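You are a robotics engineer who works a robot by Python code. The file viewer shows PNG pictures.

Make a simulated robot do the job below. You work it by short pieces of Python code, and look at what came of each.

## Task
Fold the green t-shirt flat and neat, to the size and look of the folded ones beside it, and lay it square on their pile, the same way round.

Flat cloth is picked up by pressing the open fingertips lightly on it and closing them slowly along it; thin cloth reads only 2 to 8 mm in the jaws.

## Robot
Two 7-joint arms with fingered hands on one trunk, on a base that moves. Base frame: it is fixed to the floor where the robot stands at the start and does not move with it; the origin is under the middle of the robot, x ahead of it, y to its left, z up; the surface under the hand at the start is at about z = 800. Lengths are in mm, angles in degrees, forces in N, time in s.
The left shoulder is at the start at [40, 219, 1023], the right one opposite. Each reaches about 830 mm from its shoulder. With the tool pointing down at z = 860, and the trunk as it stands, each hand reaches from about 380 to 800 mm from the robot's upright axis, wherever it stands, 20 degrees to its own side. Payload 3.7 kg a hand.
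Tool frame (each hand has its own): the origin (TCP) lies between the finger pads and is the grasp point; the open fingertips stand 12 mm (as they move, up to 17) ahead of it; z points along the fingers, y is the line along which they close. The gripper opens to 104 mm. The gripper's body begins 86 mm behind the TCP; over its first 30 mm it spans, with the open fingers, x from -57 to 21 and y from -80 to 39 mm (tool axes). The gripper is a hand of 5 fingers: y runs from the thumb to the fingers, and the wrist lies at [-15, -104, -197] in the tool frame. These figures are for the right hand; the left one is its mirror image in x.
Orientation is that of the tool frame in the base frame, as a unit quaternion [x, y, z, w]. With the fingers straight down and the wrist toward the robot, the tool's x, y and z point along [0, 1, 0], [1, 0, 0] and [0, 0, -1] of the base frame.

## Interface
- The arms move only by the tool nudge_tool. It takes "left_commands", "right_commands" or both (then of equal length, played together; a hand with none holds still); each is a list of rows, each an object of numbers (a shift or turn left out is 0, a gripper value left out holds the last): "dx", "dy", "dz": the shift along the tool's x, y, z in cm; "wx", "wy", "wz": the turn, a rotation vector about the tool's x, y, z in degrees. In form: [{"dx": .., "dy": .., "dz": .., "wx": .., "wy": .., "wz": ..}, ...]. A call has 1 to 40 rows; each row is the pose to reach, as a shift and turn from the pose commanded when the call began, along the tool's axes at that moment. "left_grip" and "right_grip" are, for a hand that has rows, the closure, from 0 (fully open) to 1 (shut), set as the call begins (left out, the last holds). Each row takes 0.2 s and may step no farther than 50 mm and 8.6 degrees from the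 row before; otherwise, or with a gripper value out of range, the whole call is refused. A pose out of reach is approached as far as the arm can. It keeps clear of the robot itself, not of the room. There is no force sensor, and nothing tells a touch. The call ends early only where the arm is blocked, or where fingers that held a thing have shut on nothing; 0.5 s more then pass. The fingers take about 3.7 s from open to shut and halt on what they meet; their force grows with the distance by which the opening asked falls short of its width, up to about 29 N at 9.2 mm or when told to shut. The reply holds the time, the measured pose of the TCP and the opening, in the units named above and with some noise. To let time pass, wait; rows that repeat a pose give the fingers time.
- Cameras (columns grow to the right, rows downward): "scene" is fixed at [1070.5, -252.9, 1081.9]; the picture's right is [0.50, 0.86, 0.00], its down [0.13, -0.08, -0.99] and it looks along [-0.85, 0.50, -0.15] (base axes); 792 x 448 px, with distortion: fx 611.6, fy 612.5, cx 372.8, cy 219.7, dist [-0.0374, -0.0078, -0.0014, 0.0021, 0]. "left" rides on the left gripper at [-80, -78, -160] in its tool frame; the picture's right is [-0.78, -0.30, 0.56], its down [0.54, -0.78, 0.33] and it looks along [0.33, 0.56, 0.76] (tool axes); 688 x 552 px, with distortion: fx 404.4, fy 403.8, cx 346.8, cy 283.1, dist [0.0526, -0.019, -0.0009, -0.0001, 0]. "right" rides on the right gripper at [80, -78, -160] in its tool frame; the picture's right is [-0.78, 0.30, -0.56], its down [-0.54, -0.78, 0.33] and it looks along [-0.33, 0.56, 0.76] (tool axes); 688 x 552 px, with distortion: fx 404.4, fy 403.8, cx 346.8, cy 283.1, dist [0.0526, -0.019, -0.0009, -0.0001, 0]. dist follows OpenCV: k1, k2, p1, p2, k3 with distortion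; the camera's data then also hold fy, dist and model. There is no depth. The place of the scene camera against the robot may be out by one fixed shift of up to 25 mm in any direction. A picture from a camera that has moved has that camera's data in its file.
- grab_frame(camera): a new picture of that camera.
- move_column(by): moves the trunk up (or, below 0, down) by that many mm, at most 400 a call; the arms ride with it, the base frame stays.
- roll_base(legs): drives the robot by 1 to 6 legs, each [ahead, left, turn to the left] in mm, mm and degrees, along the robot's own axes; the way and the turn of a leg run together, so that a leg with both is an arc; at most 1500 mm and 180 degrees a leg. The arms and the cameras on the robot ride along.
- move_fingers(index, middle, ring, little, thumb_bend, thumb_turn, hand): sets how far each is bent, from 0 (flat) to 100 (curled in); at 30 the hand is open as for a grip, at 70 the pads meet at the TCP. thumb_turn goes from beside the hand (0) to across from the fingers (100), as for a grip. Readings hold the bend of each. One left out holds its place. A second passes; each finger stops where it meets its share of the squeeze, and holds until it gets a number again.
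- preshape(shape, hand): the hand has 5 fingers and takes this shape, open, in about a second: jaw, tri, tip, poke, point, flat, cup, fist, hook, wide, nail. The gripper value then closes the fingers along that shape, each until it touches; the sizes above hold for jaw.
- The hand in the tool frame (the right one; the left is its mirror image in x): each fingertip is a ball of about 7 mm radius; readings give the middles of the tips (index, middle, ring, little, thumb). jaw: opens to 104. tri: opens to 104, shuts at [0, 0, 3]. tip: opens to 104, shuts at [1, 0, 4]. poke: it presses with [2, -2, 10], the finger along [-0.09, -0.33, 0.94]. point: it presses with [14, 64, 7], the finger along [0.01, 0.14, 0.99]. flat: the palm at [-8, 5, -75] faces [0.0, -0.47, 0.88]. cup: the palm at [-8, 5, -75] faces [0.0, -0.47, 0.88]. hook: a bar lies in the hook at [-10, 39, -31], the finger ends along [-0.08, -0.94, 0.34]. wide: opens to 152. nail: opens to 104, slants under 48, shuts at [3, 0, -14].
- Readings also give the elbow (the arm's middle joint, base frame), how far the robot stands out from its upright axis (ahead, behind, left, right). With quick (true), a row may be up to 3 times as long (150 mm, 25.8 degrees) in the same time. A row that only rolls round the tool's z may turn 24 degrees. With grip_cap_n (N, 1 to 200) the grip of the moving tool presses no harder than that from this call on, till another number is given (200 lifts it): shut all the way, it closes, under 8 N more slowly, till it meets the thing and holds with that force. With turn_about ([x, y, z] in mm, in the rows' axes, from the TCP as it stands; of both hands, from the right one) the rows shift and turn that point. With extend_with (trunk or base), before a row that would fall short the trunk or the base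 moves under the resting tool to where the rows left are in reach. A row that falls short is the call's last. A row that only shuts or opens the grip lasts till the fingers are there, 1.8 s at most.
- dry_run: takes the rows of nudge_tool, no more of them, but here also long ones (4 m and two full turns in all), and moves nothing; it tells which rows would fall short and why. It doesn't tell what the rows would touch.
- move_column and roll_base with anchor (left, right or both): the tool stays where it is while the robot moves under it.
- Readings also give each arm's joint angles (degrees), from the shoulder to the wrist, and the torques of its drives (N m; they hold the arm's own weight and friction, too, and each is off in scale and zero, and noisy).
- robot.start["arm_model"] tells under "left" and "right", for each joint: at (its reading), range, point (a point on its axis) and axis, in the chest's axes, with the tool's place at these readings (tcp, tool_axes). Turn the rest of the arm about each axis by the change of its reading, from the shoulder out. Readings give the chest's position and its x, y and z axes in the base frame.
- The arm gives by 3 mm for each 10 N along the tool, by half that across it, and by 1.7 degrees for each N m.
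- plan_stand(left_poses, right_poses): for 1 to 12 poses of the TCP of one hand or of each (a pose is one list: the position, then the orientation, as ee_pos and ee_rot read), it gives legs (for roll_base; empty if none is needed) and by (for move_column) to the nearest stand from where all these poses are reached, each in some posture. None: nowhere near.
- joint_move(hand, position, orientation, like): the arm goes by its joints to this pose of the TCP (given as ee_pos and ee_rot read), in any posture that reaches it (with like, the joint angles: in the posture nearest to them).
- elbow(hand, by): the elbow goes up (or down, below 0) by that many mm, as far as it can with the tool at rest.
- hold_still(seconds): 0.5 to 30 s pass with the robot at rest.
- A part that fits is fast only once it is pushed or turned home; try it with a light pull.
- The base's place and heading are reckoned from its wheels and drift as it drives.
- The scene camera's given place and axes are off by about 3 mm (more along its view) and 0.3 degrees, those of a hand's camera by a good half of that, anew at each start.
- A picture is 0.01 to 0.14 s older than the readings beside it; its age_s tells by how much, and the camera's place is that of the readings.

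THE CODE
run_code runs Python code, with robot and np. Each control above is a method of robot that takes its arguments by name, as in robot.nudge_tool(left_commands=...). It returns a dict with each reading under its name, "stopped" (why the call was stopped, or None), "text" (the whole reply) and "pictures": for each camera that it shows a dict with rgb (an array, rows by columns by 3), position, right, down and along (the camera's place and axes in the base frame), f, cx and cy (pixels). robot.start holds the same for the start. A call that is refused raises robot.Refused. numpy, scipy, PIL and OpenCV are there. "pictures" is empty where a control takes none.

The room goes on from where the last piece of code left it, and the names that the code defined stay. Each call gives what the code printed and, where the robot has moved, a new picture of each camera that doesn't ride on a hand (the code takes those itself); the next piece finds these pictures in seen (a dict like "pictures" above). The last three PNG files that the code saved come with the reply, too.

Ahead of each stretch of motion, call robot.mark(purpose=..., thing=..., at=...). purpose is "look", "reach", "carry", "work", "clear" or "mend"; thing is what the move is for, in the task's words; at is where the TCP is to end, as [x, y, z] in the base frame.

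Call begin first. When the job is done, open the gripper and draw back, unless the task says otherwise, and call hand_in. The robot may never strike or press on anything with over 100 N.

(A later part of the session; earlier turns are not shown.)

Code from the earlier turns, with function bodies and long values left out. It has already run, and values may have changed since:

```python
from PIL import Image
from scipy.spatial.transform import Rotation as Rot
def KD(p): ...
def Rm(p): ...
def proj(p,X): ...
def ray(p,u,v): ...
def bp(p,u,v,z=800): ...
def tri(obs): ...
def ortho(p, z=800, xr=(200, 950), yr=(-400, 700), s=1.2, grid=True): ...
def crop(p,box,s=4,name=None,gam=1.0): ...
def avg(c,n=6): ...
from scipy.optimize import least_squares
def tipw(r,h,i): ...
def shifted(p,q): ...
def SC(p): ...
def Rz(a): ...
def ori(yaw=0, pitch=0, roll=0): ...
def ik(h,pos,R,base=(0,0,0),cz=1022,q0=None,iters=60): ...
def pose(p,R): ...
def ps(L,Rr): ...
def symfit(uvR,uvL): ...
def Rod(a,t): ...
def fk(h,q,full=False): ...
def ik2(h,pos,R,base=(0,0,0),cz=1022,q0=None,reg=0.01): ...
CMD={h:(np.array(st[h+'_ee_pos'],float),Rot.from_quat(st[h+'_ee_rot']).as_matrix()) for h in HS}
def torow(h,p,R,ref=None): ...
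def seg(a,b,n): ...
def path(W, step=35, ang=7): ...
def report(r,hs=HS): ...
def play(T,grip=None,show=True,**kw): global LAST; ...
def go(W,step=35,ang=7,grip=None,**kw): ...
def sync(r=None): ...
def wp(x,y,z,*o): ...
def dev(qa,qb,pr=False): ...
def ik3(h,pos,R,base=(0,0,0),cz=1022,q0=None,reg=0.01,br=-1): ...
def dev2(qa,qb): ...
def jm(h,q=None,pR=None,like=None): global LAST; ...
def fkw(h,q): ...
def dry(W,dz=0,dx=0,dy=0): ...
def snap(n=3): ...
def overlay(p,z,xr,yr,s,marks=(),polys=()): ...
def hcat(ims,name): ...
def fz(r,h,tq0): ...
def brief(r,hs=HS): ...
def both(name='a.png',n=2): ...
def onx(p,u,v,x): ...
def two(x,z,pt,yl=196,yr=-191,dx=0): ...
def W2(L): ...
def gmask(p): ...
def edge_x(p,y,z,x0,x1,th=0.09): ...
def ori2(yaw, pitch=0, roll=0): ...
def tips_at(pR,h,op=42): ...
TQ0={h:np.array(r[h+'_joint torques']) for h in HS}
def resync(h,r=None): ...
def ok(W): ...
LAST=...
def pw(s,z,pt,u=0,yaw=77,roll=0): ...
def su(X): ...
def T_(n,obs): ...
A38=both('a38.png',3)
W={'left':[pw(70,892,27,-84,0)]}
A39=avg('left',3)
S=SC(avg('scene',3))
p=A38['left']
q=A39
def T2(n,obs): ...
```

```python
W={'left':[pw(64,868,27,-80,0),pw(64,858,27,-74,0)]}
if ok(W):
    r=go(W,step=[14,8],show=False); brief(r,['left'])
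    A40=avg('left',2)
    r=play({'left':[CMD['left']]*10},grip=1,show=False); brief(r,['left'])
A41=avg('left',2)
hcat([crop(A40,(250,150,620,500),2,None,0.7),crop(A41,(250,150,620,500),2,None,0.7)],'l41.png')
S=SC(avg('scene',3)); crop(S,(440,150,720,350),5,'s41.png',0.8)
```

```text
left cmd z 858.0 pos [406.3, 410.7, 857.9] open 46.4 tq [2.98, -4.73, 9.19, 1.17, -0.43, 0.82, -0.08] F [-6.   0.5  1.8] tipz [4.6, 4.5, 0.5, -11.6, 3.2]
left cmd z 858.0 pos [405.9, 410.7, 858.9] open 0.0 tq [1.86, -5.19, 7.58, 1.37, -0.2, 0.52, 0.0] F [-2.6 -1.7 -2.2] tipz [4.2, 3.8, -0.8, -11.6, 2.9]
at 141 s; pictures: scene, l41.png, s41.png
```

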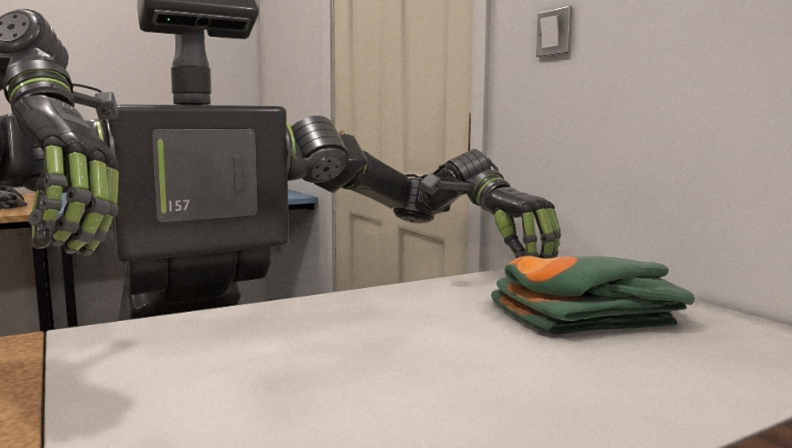

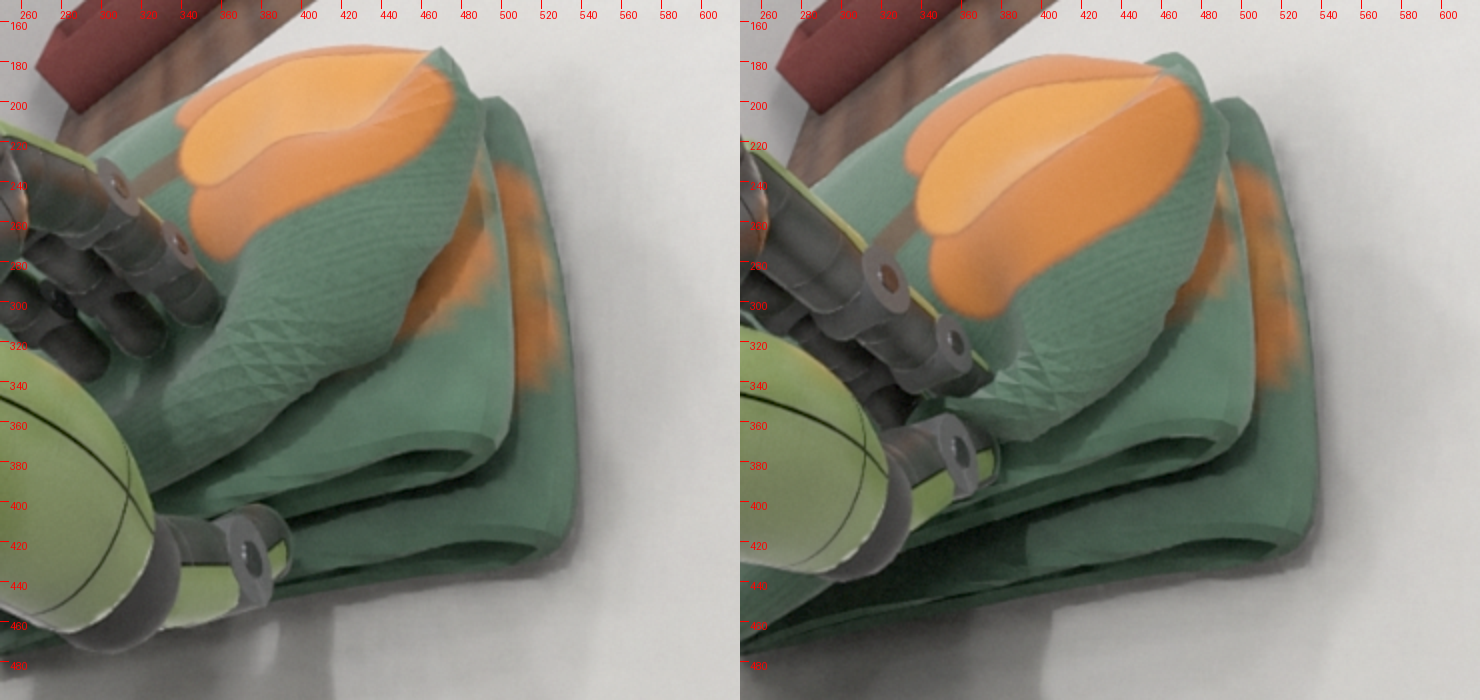

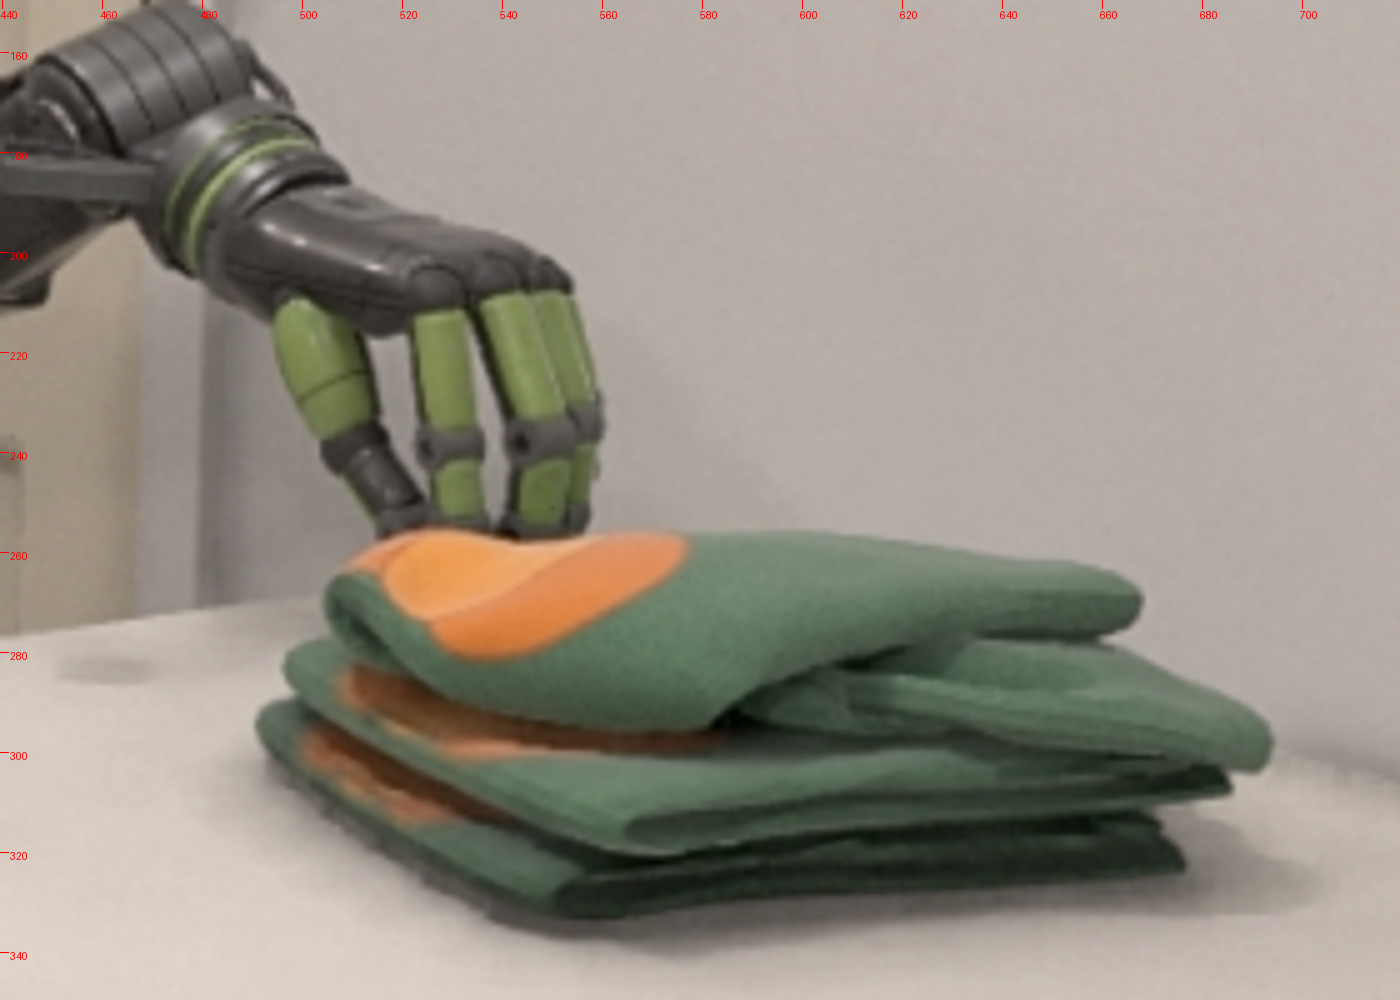

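```python
W={'left':[pw(62,885,30,-66,0),pw(60,915,36,-54,0)]}
if ok(W):
    r=go(W,step=12,show=False); brief(r,['left'])
A42=avg('left',2)
crop(A42,(200,120,688,552),3,'l42.png',0.7)
S=SC(avg('scene',3)); crop(S,(440,150,720,350),5,'s42.png',0.8)
```

```text
left cmd z 915.0 pos [424.8, 403.1, 914.8] open 0.0 tq [3.14, -5.13, 9.82, 0.9, -0.42, 0.8, -0.04] F [-5.6  1.2  1.9] tipz [4.0, 3.5, -0.8, -11.6, 3.3]
at 148 s; pictures: scene, l42.png, s42.png
```

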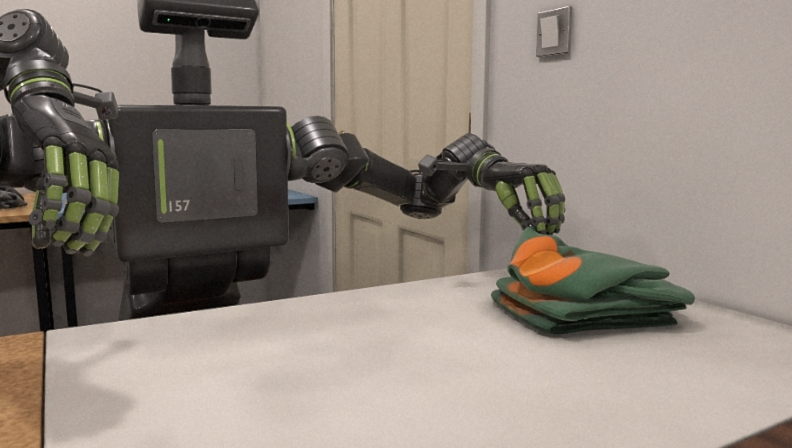

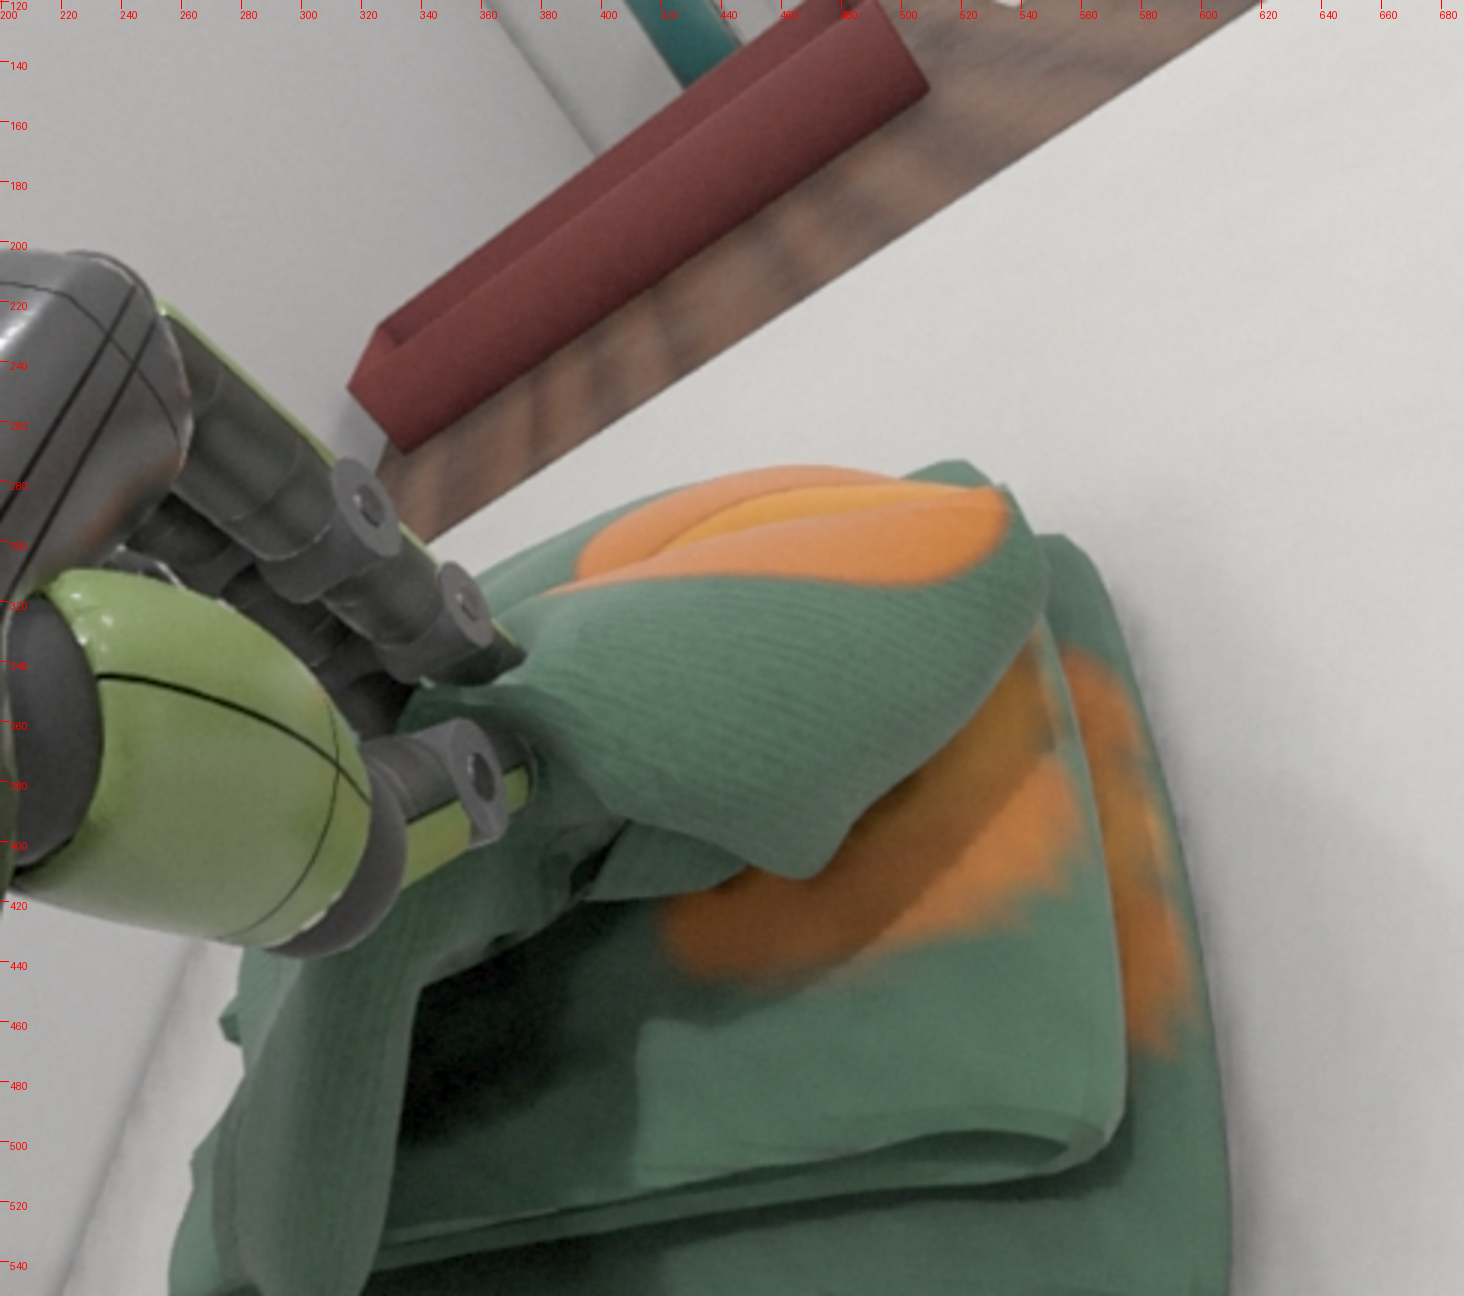

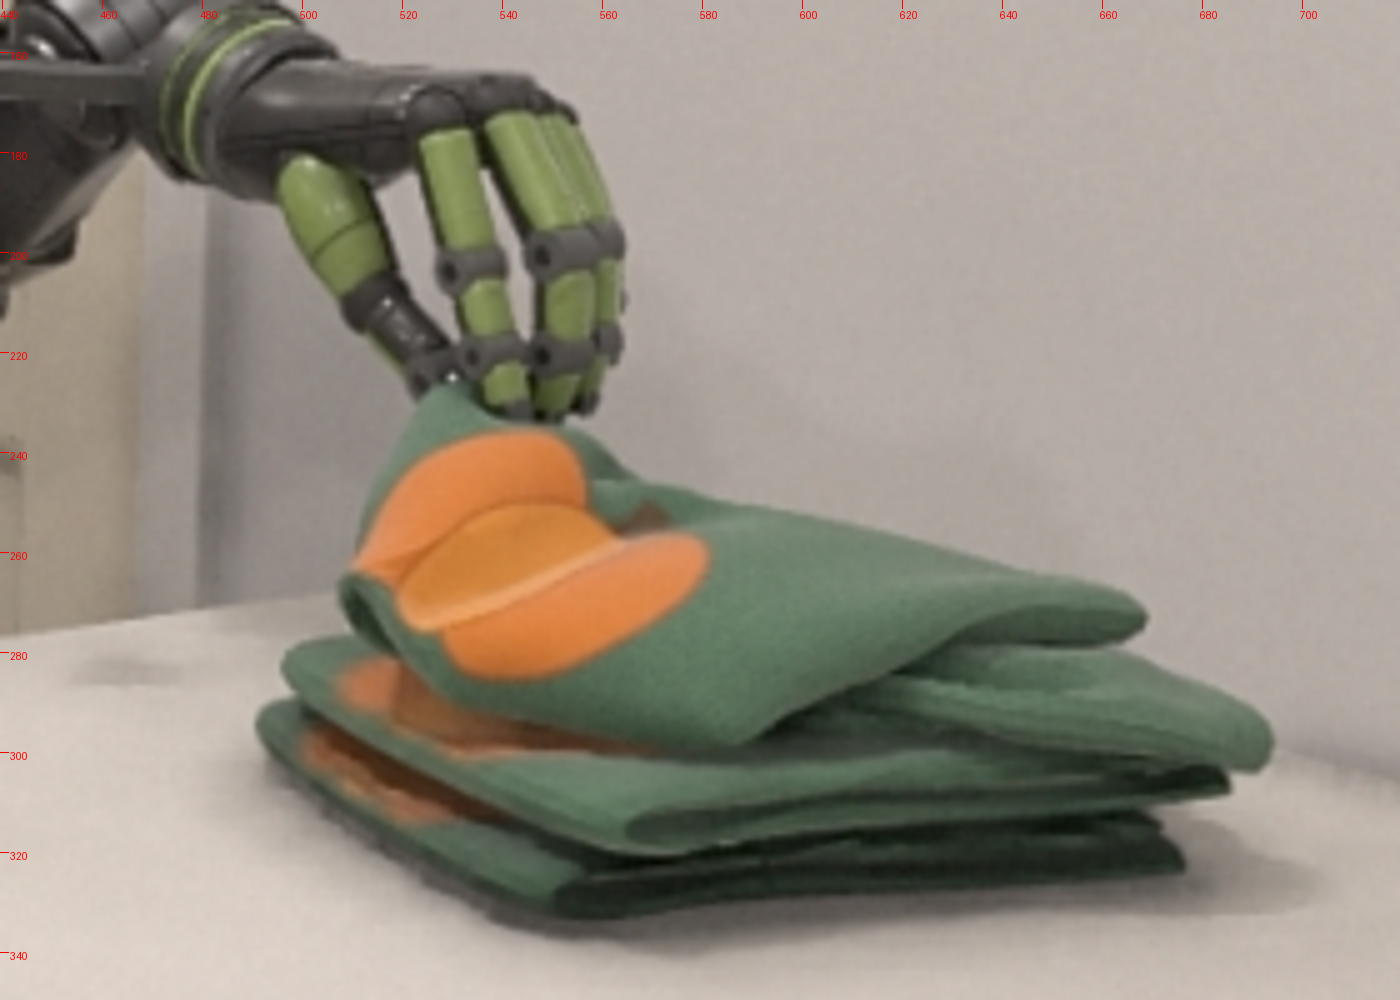

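```python
W={'left':[pw(54,905,36,-78,0),pw(50,886,33,-94,-4)]}
if ok(W):
    r=go(W,step=12,show=False); brief(r,['left'])
A43=avg('left',2)
crop(A43,(200,120,688,552),3,'l43.png',0.7)
S=SC(avg('scene',3)); crop(S,(440,150,720,350),5,'s43.png',0.8)
```

```text
left cmd z 886.0 pos [384.2, 401.7, 885.8] open 0.0 tq [1.7, -4.64, 8.31, 0.82, -0.35, 0.81, 0.02] F [-5.2  0.2 -1.3] tipz [4.0, 3.5, -0.8, -11.6, 3.3]
at 154 s; pictures: scene, l43.png, s43.png
```

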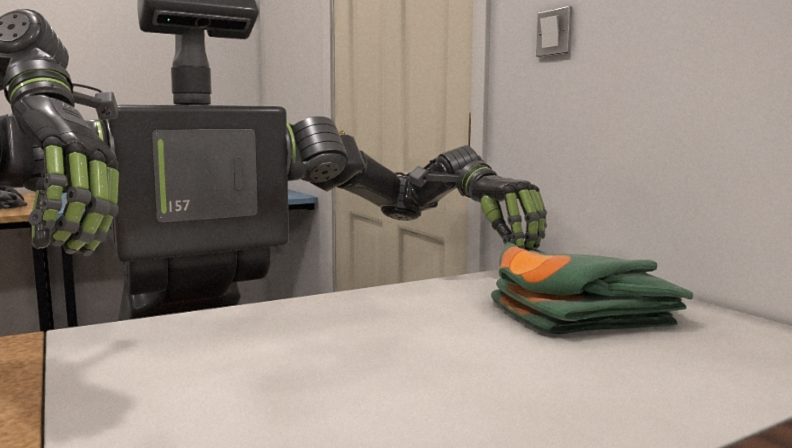

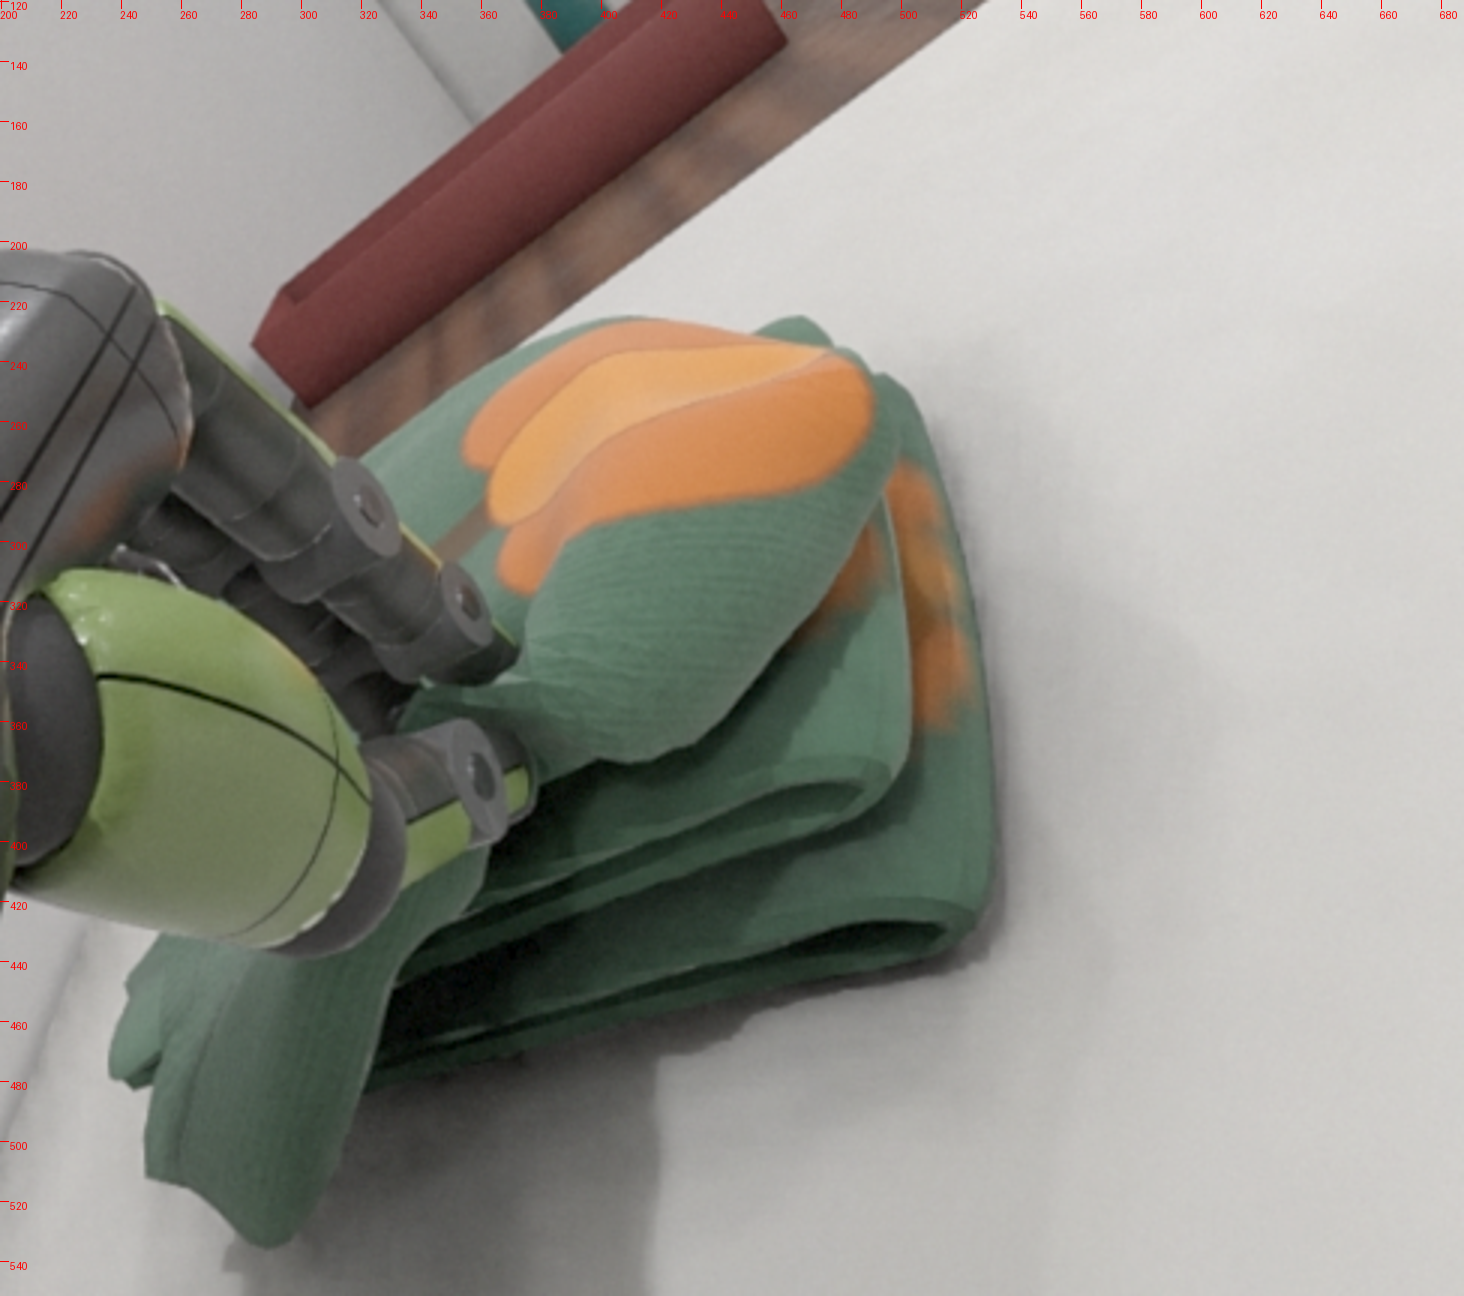

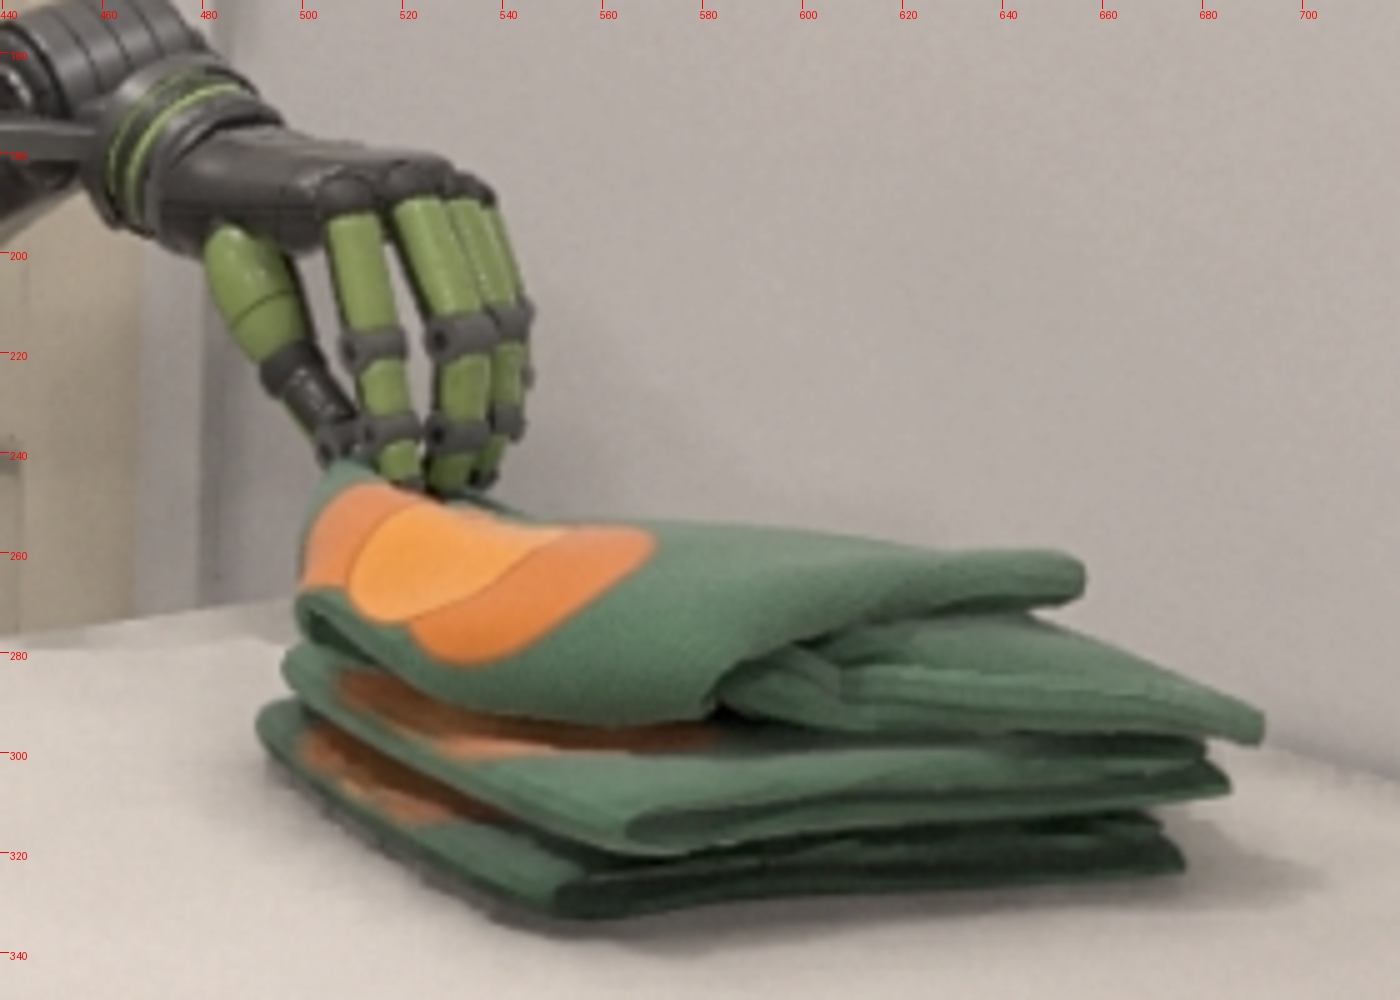

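```python
print(robot.start['text'][:1800] if 'text' in robot.start else robot.start.keys())
def pl(pR): return list(map(float,pR[0]))+list(map(float,Rot.from_matrix(pR[1]).as_quat()))
Lp=[pl(pw(15,850,20,-78,45)),pl(pw(200,1060,20,-78,45))]
Rp=[pl(pw(15,850,20,78,77)),pl(pw(200,1060,20,78,77))]
r=robot.plan_stand(left_poses=Lp,right_poses=Rp); print(r['text'])
for x in [900,1000,1100,1300]:
    r=robot.plan_stand(right_poses=[pl(wp(x,-200,860,0,0))]); print(x,r['text'])
ims=[Image.fromarray(robot.start['pictures'][c]['rgb']) for c in robot.start['pictures']]
hcat(ims,'start.png')
```

```text
time_s: 0.0
left_ee_pos: [549.2, 230.6, 1085.0]
left_ee_rot: [0.706, 0.709, -0.001, -0.002]
left_opening: 103.7
left_shape: jaw
left_bend: [30.0, 30.0, 30.0, 30.0, 30.0, 97.0]
left_fingertips: [[-5.8, 58.1, 3.1], [11.1, 58.9, 4.0], [27.8, 60.3, 0.0], [42.9, 57.2, -19.7], [0.1, -58.4, 1.9]]
left_joint angles: [108.7, 41.0, -67.6, 83.8, 75.0, -98.5, 39.1]
left_joint torques: [17.18, -0.38, 8.96, -0.43, -0.51, 0.55, -0.1]
left_elbow: [276.1, 413.0, 1110.9]
right_ee_pos: [506.7, -238.9, 1024.8]
right_ee_rot: [0.706, 0.708, 0.004, 0.002]
right_opening: 103.7
right_shape: jaw
right_bend: [30.0, 30.0, 30.0, 30.0, 30.0, 97.0]
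right_fingertips: [[6.4, 57.2, 3.0], [-10.8, 59.3, 3.8], [-27.0, 59.2, -0.6], [-42.5, 56.7, -18.6], [0.5, -59.1, 2.8]]
right_joint angles: [99.8, 51.0, -64.1, 103.0, -105.8, 97.1, -133.0]
right_joint torques: [13.28, -0.63, 5.95, -1.31, -0.69, -0.75, 0.0]
right_elbow: [249.0, -454.0, 1068.0]
trunk travel left (down, up): [-260.0, 212.0]
robot x, y, heading: [-0.4, 1.3, 0.2]
stands out: [630.0, 420.0, 490.0, 530.0]
chest position: [1.9, -0.2, 1022.2]
chest axes: [[1.0, 0.0, -0.0018], [0.0, 1.0, 0.0002], [0.0018, -0.0002, 1.0]]
legs: [[75.0, 225.0, 0.0], [0.0, 0.0, 30.0]]
by: 0.0
900 legs: [[150.0, 75.0, 0.0], [0.0, 0.0, 30.0]]
by: 100.0
1000 legs: [[675.0, -750.0, 0.0], [0.0, 0.0, 90.0]]
by: 100.0
1100 legs: [[750.0, -750.0, 0.0], [0.0, 0.0, 90.0]]
by: 100.0
1300 legs: [[900.0, -750.0, 0.0], [0.0, 0.0, 90.0]]
by: 100.0
at 154 s; pictures: scene
```

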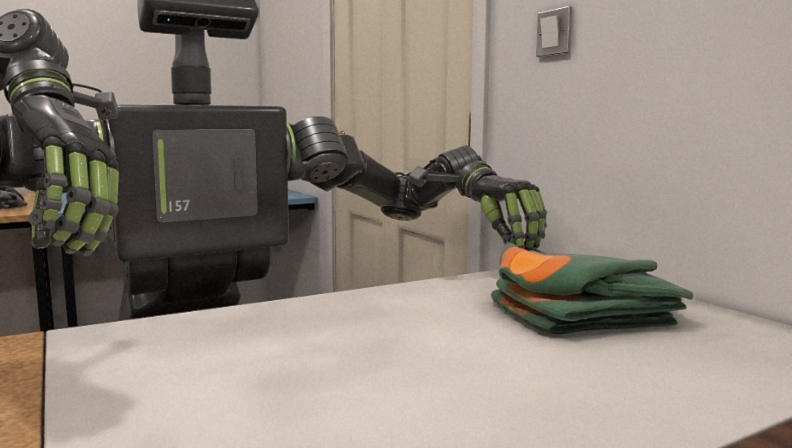

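```python
for name,L,R_ in [('back',[pl(wp(50,200,860,0,0))],[pl(wp(50,-200,860,0,0))]),
                  ('back2',[pl(wp(-100,200,860,0,0))],[pl(wp(-100,-200,860,0,0))]),
                  ('right',[pl(wp(450,-500,860,0,0))],[pl(wp(450,-900,860,0,0))]),
                  ('turn60',[pl(wp(100,540,860,60,0))],[pl(wp(430,350,860,60,0))]),
                  ('turn90',[pl(wp(-200,450,860,90,0))],[pl(wp(200,450,860,90,0))])]:
    print(name,robot.plan_stand(left_poses=L,right_poses=R_)['text'].replace('\n',' '))
for h in ['left','right']: print(h,[j['range'] for j in robot.start['arm_model'][h]['joints']] if 'joints' in robot.start['arm_model'][h] else robot.start['arm_model'][h])
```

```text
back legs: [[-75.0, 0.0, 0.0]] by: -200.0
back2 legs: [] by: 0.0
right legs: [[-75.0, -450.0, 0.0]] by: 0.0
turn60 legs: [[0.0, 0.0, 30.0]] by: 0.0
turn90 legs: [[0.0, 150.0, 0.0]] by: 0.0
left {'at': [108.7, 40.96, -67.55, 83.85, 75.04, -98.52, 39.15], 'range': [[-66.0, 170.0], [-23.0, 147.0], [-147.0, 147.0], [2.0, 144.0], [-164.0, 164.0], [-115.0, 115.0], [-172.0, 172.0]], 'point': [[38.1, 150.8, 0.6], [38.1, 219.3, 0.6], [106.2, 281.7, 23.8], [273.9, 413.3, 88.9], [336.3, 369.4, 146.9], [440.7, 245.2, 262.3], [473.8, 245.4, 218.4]], 'axis': [[0.0, -1.0, 0.0002], [-0.3223, 0.0001, 0.9466], [-0.7149, -0.6556, -0.2433], [0.5348, -0.2885, -0.7942], [-0.5245, 0.6236, -0.5797], [-0.5019, -0.7764, -0.3811], [-0.6024, -0.0024, 0.7982]], 'slides': [False, False, False, False, False, False, False], 'tcp': [545.3, 230.7, 65.1], 'tool_axes': [[-0.0026, 1.0, 0.001], [1.0, 0.0026, 0.0007], [0.0007, 0.001, -1.0]]}
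right {'at': [99.84, 50.97, -64.1, 102.96, -105.83, 97.11, -132.98], 'range': [[-66.0, 170.0], [-23.0, 147.0], [-147.0, 147.0], [2.0, 144.0], [-164.0, 164.0], [-115.0, 115.0], [-172.0, 172.0]], 'point': [[38.1, -150.5, 0.7], [38.1, -219.0, 0.7], [97.2, -292.9, 11.1], [247.1, -454.1, 46.3], [304.9, -398.6, 98.9], [396.1, -254.0, 200.9], [429.7, -253.9, 157.3]], 'axis': [[0.0, -1.0, 0.0002], [0.1728, -0.0002, -0.985], [0.6203, -0.7768, 0.1089], [-0.4896, -0.2749, 0.8275], [0.4581, 0.7264, 0.5124], [-0.5802, 0.681, -0.4467], [0.6115, 0.002, -0.7913]], 'slides': [False, False, False, False, False, False, False], 'tcp': [502.9, -238.6, 4.9], 'tool_axes': [[-0.002, 1.0, 0.001], [0.9999, 0.002, 0.0121], [0.0121, 0.001, -0.9999]]}
at 154 s; pictures: scene
```

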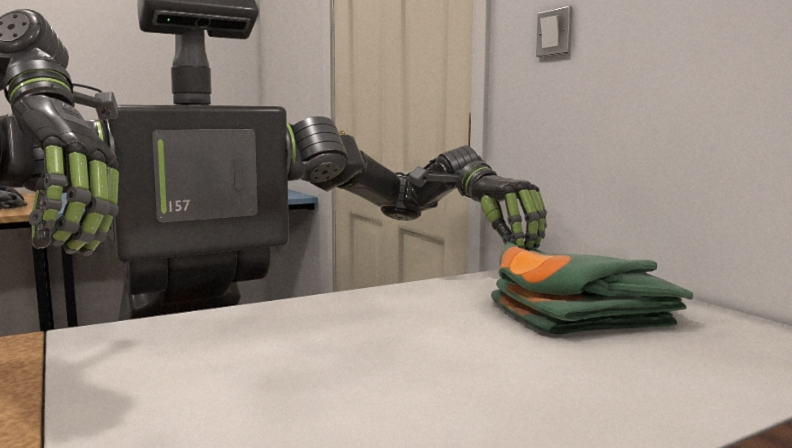

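```python
qL=LAST['left_joint angles']; qR=LAST['right_joint angles']; print(qL,qR)
def chk(base):
    print('base',base)
    q=qL
    for P in [CMD['left'],pw(15,850,22,-78,40),pw(100,1000,25,-78,40),pw(210,1060,30,-78,40)]:
        q,e,pts=ik3('left',P[0],P[1],base,1022,q,br=-1); print(' L',q.round(),round(e,1),'elbow',pts[3].round())
    q=qR
    for P in [pw(65,860,15,55,75,-10),pw(15,850,22,78,75,-10),pw(100,1000,25,78,75,-10),pw(210,1060,30,78,75,-10)]:
        q,e,pts=ik3('right',P[0],P[1],base,1022,q,br=1); print(' R',q.round(),round(e,1),'elbow',pts[3].round())
for b in [(40,60,35),(30,60,42),(60,80,40)]: chk(b)
```

```text
[130.7, 125.8, -121.1, 137.3, 59.4, -40.1, 17.7] [110.5, 65.6, -83.3, 130.4, -101.1, 80.2, -154.9]
base (40, 60, 35)
 L [ 90.  60. -97. 129.  25. -34.  68.] 0.0 elbow [ -58.  581. 1022.]
 L [  89.   25.  -95.  127.   29. -103.  103.] 0.0 elbow [ 123.  528. 1015.]
 L [103.  36. -82. 118.  45. -94.  82.] 0.0 elbow [  65.  552. 1085.]
 L [105.  42. -80. 103.  44. -78.  66.] 0.0 elbow [  28.  563. 1089.]
 R [  87.   30.  -87.   96. -129.   52. -144.] 0.0 elbow [ 513.  -48. 1012.]
 R [  81.   43.  -84.  108. -139.   46. -139.] 0.0 elbow [ 514. -121.  987.]
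 R [  96.   27.  -78.   87. -120.   51. -152.] 0.0 elbow [ 510.  -36. 1057.]
 R [ 100.    6.  -75.   52. -113.   44. -168.] 0.0 elbow [ 462.   72. 1084.]
base (30, 60, 42)
 L [ 87.  48. -93. 122.  30. -32.  62.] 0.0 elbow [ -67.  568. 1012.]
 L [ 87.  17. -93. 120.  27. -98.  97.] 0.0 elbow [  94.  512. 1004.]
 L [100.  26. -79. 110.  42. -91.  78.] 0.0 elbow [  49.  533. 1076.]
 L [102.  31. -77.  94.  43. -75.  63.] 0.0 elbow [  21.  543. 1086.]
 R [  87.   40.  -87.  102. -130.   53. -141.] 0.0 elbow [ 523.  -46. 1013.]
 R [  81.   53.  -85.  113. -140.   45. -136.] 0.0 elbow [ 520. -120.  994.]
 R [  97.   38.  -79.   93. -120.   53. -150.] 0.0 elbow [ 521.  -35. 1057.]
 R [ 100.   18.  -77.   61. -115.   46. -162.] 0.0 elbow [ 484.   69. 1083.]
base (60, 80, 40)
 L [ 88.  54. -95. 131.  25. -36.  68.] 0.0 elbow [ -52.  592. 1016.]
 L [  87.   18.  -93.  128.   28. -106.  102.] 0.0 elbow [ 133.  534. 1004.]
 L [100.  29. -78. 120.  44. -97.  82.] 0.0 elbow [  77.  561. 1077.]
 L [102.  37. -76. 105.  43. -81.  66.] 0.0 elbow [  36.  574. 1083.]
 R [  87.   40.  -86.  108. -133.   56. -137.] 0.0 elbow [ 549.  -41. 1011.]
 R [  81.   53.  -85.  119. -143.   49. -133.] 0.0 elbow [ 544. -116.  991.]
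 R [  97.   38.  -78.  100. -123.   56. -145.] 0.0 elbow [ 547.  -32. 1057.]
 R [ 100.   19.  -77.   71. -120.   49. -155.] 0.0 elbow [ 517.   66. 1083.]
at 154 s; pictures: none, as the robot has not moved
```

```python
robot.mark(purpose='mend',thing='green t-shirt: turn to the pile to spread it with both hands',at=CMD['left'][0].tolist())
before=np.array(LAST['left_ee_pos'])
r=robot.roll_base(legs=[[41,22,42]],anchor='left'); LAST=r
print(r['text'])
print(before)
A44=both('a44.png',2)
```

```text
time_s: 160.6
left_ee_pos: [388.6, 398.6, 885.1]
left_ee_rot: [0.703, 0.652, 0.194, 0.208]
left_opening: 0.0
left_shape: jaw
left_bend: [70.0, 71.0, 72.0, 72.0, 68.0, 100.0]
left_fingertips: [[-5.5, 3.2, 4.0], [10.5, 1.4, 3.5], [28.4, 0.3, -0.8], [43.3, 2.3, -11.6], [-0.4, -10.9, 3.3]]
left_joint angles: [110.4, 45.4, -121.0, 118.5, 7.0, -20.9, 96.0]
left_joint torques: [14.78, -0.54, 10.34, -0.69, -0.44, 0.1, -0.01]
left_elbow: [-61.0, 532.9, 1095.9]
right_ee_pos: [495.9, 140.6, 961.2]
right_ee_rot: [0.115, 0.978, -0.021, 0.173]
right_opening: 40.9
right_shape: jaw
right_bend: [54.0, 54.0, 54.0, 54.0, 54.0, 100.0]
right_fingertips: [[6.0, 27.9, 3.8], [-10.2, 28.2, 4.4], [-28.2, 28.0, 0.1], [-43.0, 29.7, -11.7], [0.6, -29.1, 2.5]]
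right_joint angles: [110.4, 65.7, -83.3, 130.5, -101.3, 80.1, -154.9]
right_joint torques: [9.56, -1.9, 5.45, -2.93, -0.75, -0.73, -0.03]
right_elbow: [495.8, -220.8, 1078.1]
trunk travel left (down, up): [-261.0, 211.0]
robot x, y, heading: [32.1, 35.8, 41.6]
stands out: [550.0, 420.0, 510.0, 560.0]
chest position: [31.6, 34.1, 1023.5]
chest axes: [[0.7473, 0.6645, -0.0012], [-0.6645, 0.7473, 0.0005], [0.0012, 0.0004, 1.0]]
[384.2 401.7 885.8]
at 161 s; pictures: scene, a44.png
```

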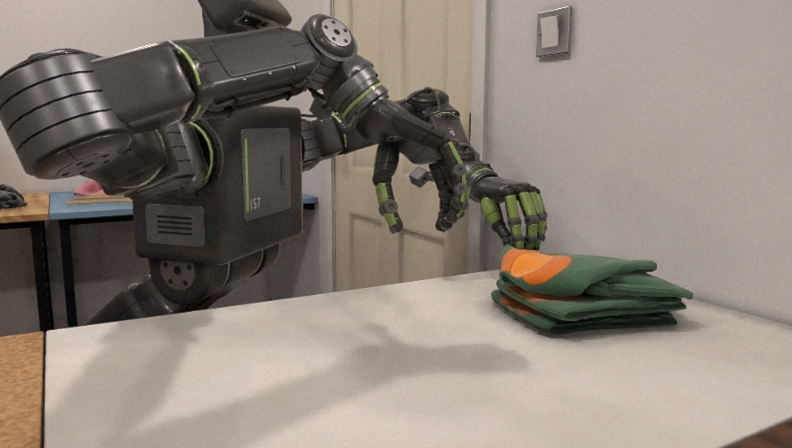

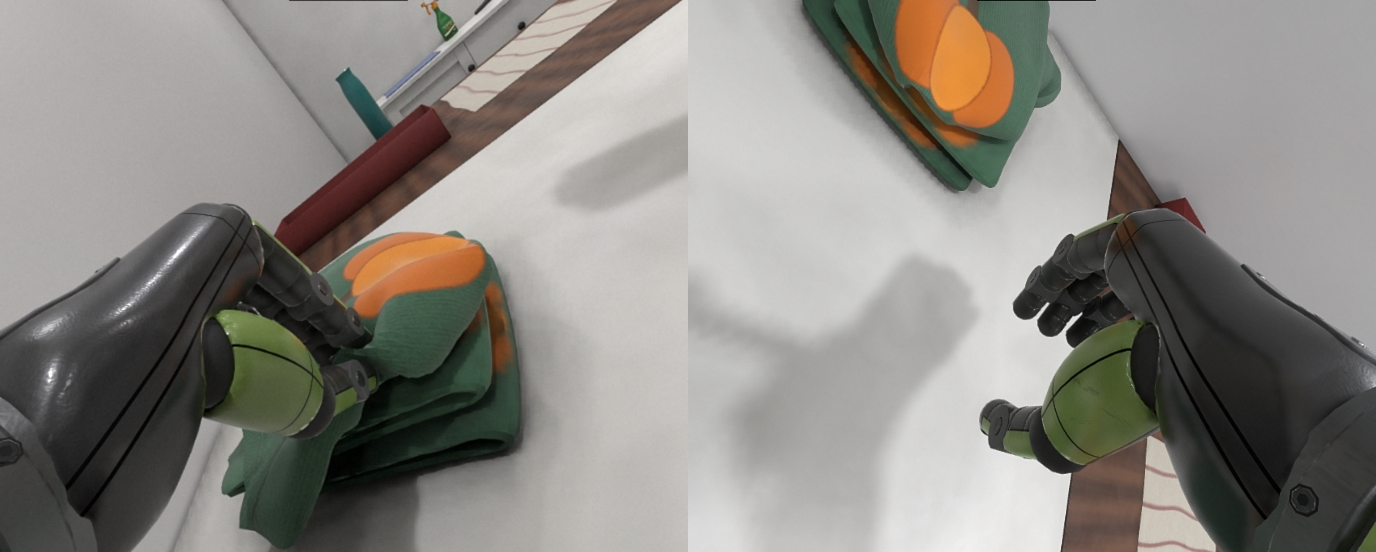

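```python
for h in ['left','right']:
    CMD[h]=(np.array(LAST[h+'_ee_pos'],float)-np.array([-0.5,-0.3,0.5]),Rot.from_quat(LAST[h+'_ee_rot']).as_matrix())
    TQ0[h]=LAST[h+'_joint torques']
def ypr(R):
    f=lambda x: np.degrees(Rot.from_matrix(ori(*x).T@R).as_rotvec())
    return least_squares(f,[40,10,0]).x.round(1)
print(ypr(CMD['left'][1]),ypr(CMD['right'][1]),su(CMD['left'][0]),su(CMD['right'][0]))
a=crop(A43,(420,200,560,470),4,None,0.7); b=crop(A44['left'],(420,200,560,470),4,None,0.7)
hcat([a,b],'cmp.png')
crop(A44['right'],(100,0,400,220),5,'r44.png',0.7)
```

```text
[-4.3 33.   0.1] [ 76.6  -0.1 -20.1] [ 48. -90. 885.] [-181.   70.  961.]
at 161 s; pictures: cmp.png, r44.png
```

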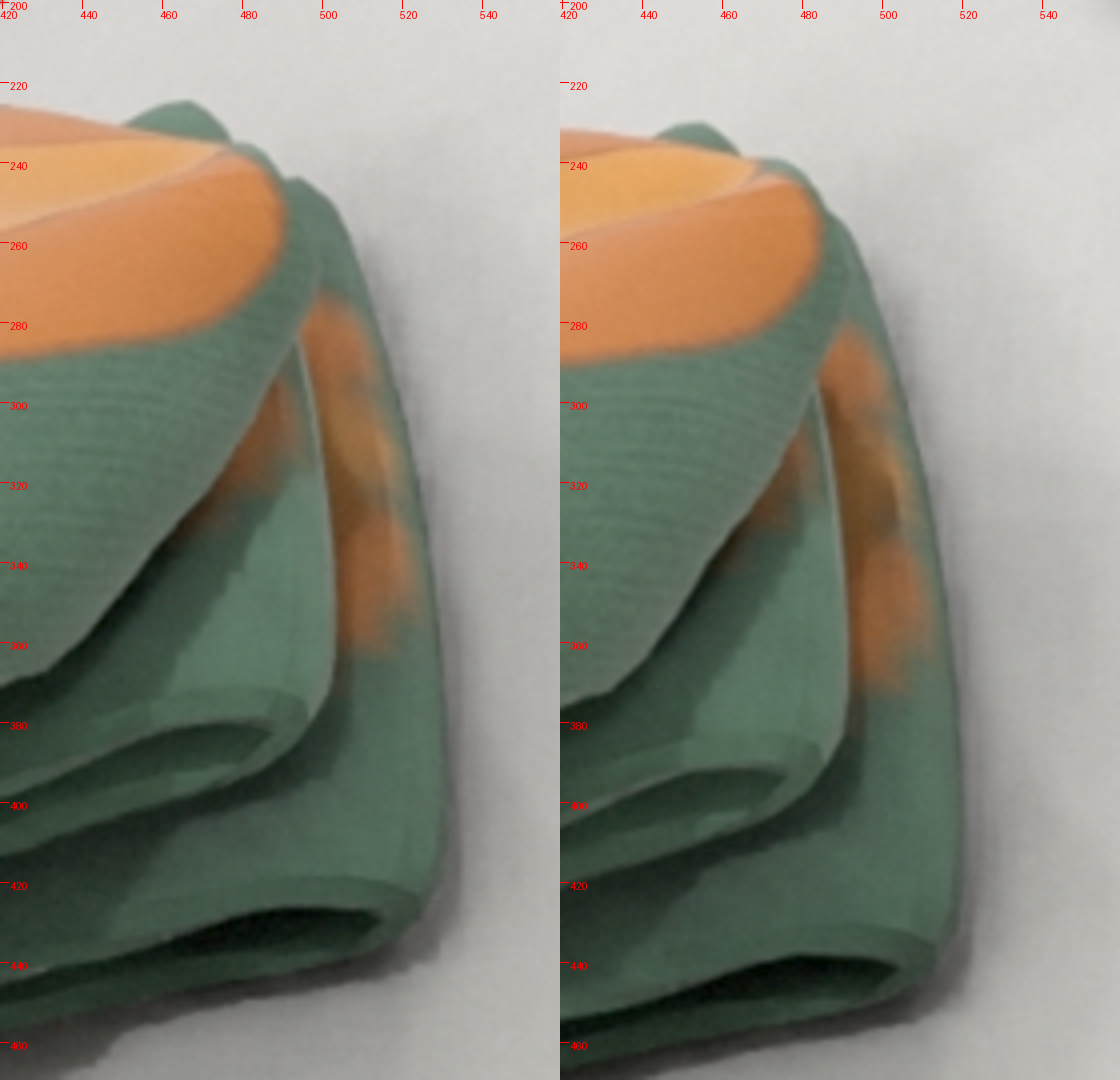

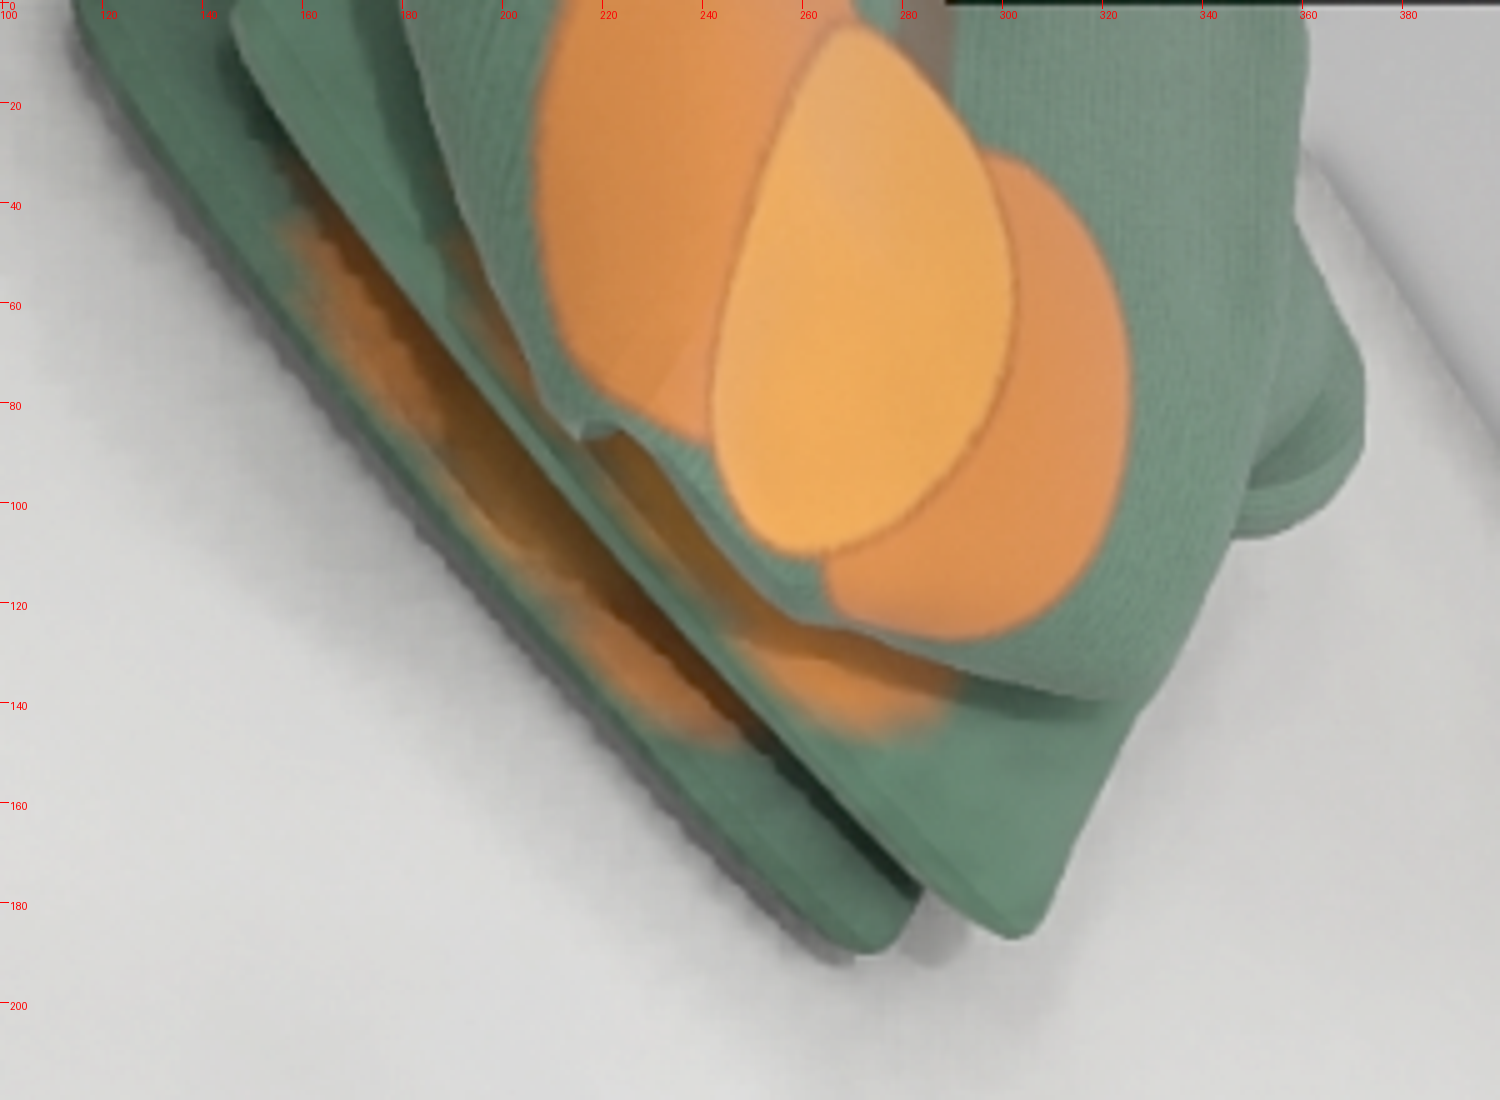

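```python
for (a,b,z) in [((485,384),(475,395),828),((514,429),(503,441),810),((466,225),(457,230),836)]:
    X0=bp(A43,*a,z); X1=bp(A44['left'],*b,z); print(su(X0),su(X1),(X1-X0).round(1))
print('right sees far corners',su(bp(A44['right'],303,187,830)),su(bp(A44['right'],274,190,812)))
S=SC(avg('scene',3))
for n,pl_,pr in [('apex',(490,256),(215,87)),]:
    pass
W={'right':[pw(-60,905,25,85,80,-10)]}
print(ok(W), ok({'right':[pw(-60,905,25,85,80,-10),pw(65,900,12,50,85,-15),pw(65,860,12,50,85,-15)]}))
robot.mark(purpose='mend',thing='green t-shirt, tucked far corner',at=pw(65,862,12,50)[0].tolist())
r=go(W,step=25,ang=6,show=False); print(r['right_ee_pos'],r['right_joint angles'],r['right_elbow'],r['stopped'])
A45=both('a45.png',3)
crop(A45['right'],(80,0,460,340),4,'r45.png',0.65)
```

```text
[ 14. -79. 828.] [ 17. -81. 828.] [-0.6  3.4  0. ]
[ 11. -95. 810.] [ 14. -96. 810.] [-0.3  4.   0. ]
[  7.  91. 836.] [ 11.  90. 836.] [0.4 3.5 0. ]
right sees far corners [ 13.  86. 830.] [ -1.  70. 812.]
True True
[536.2, 256.5, 905.8] [88.9, 64.4, -85.0, 120.8, -126.8, 40.5, -145.9] [506.0, -207.9, 1023.1] None
at 163 s; pictures: scene, a45.png, r45.png
```

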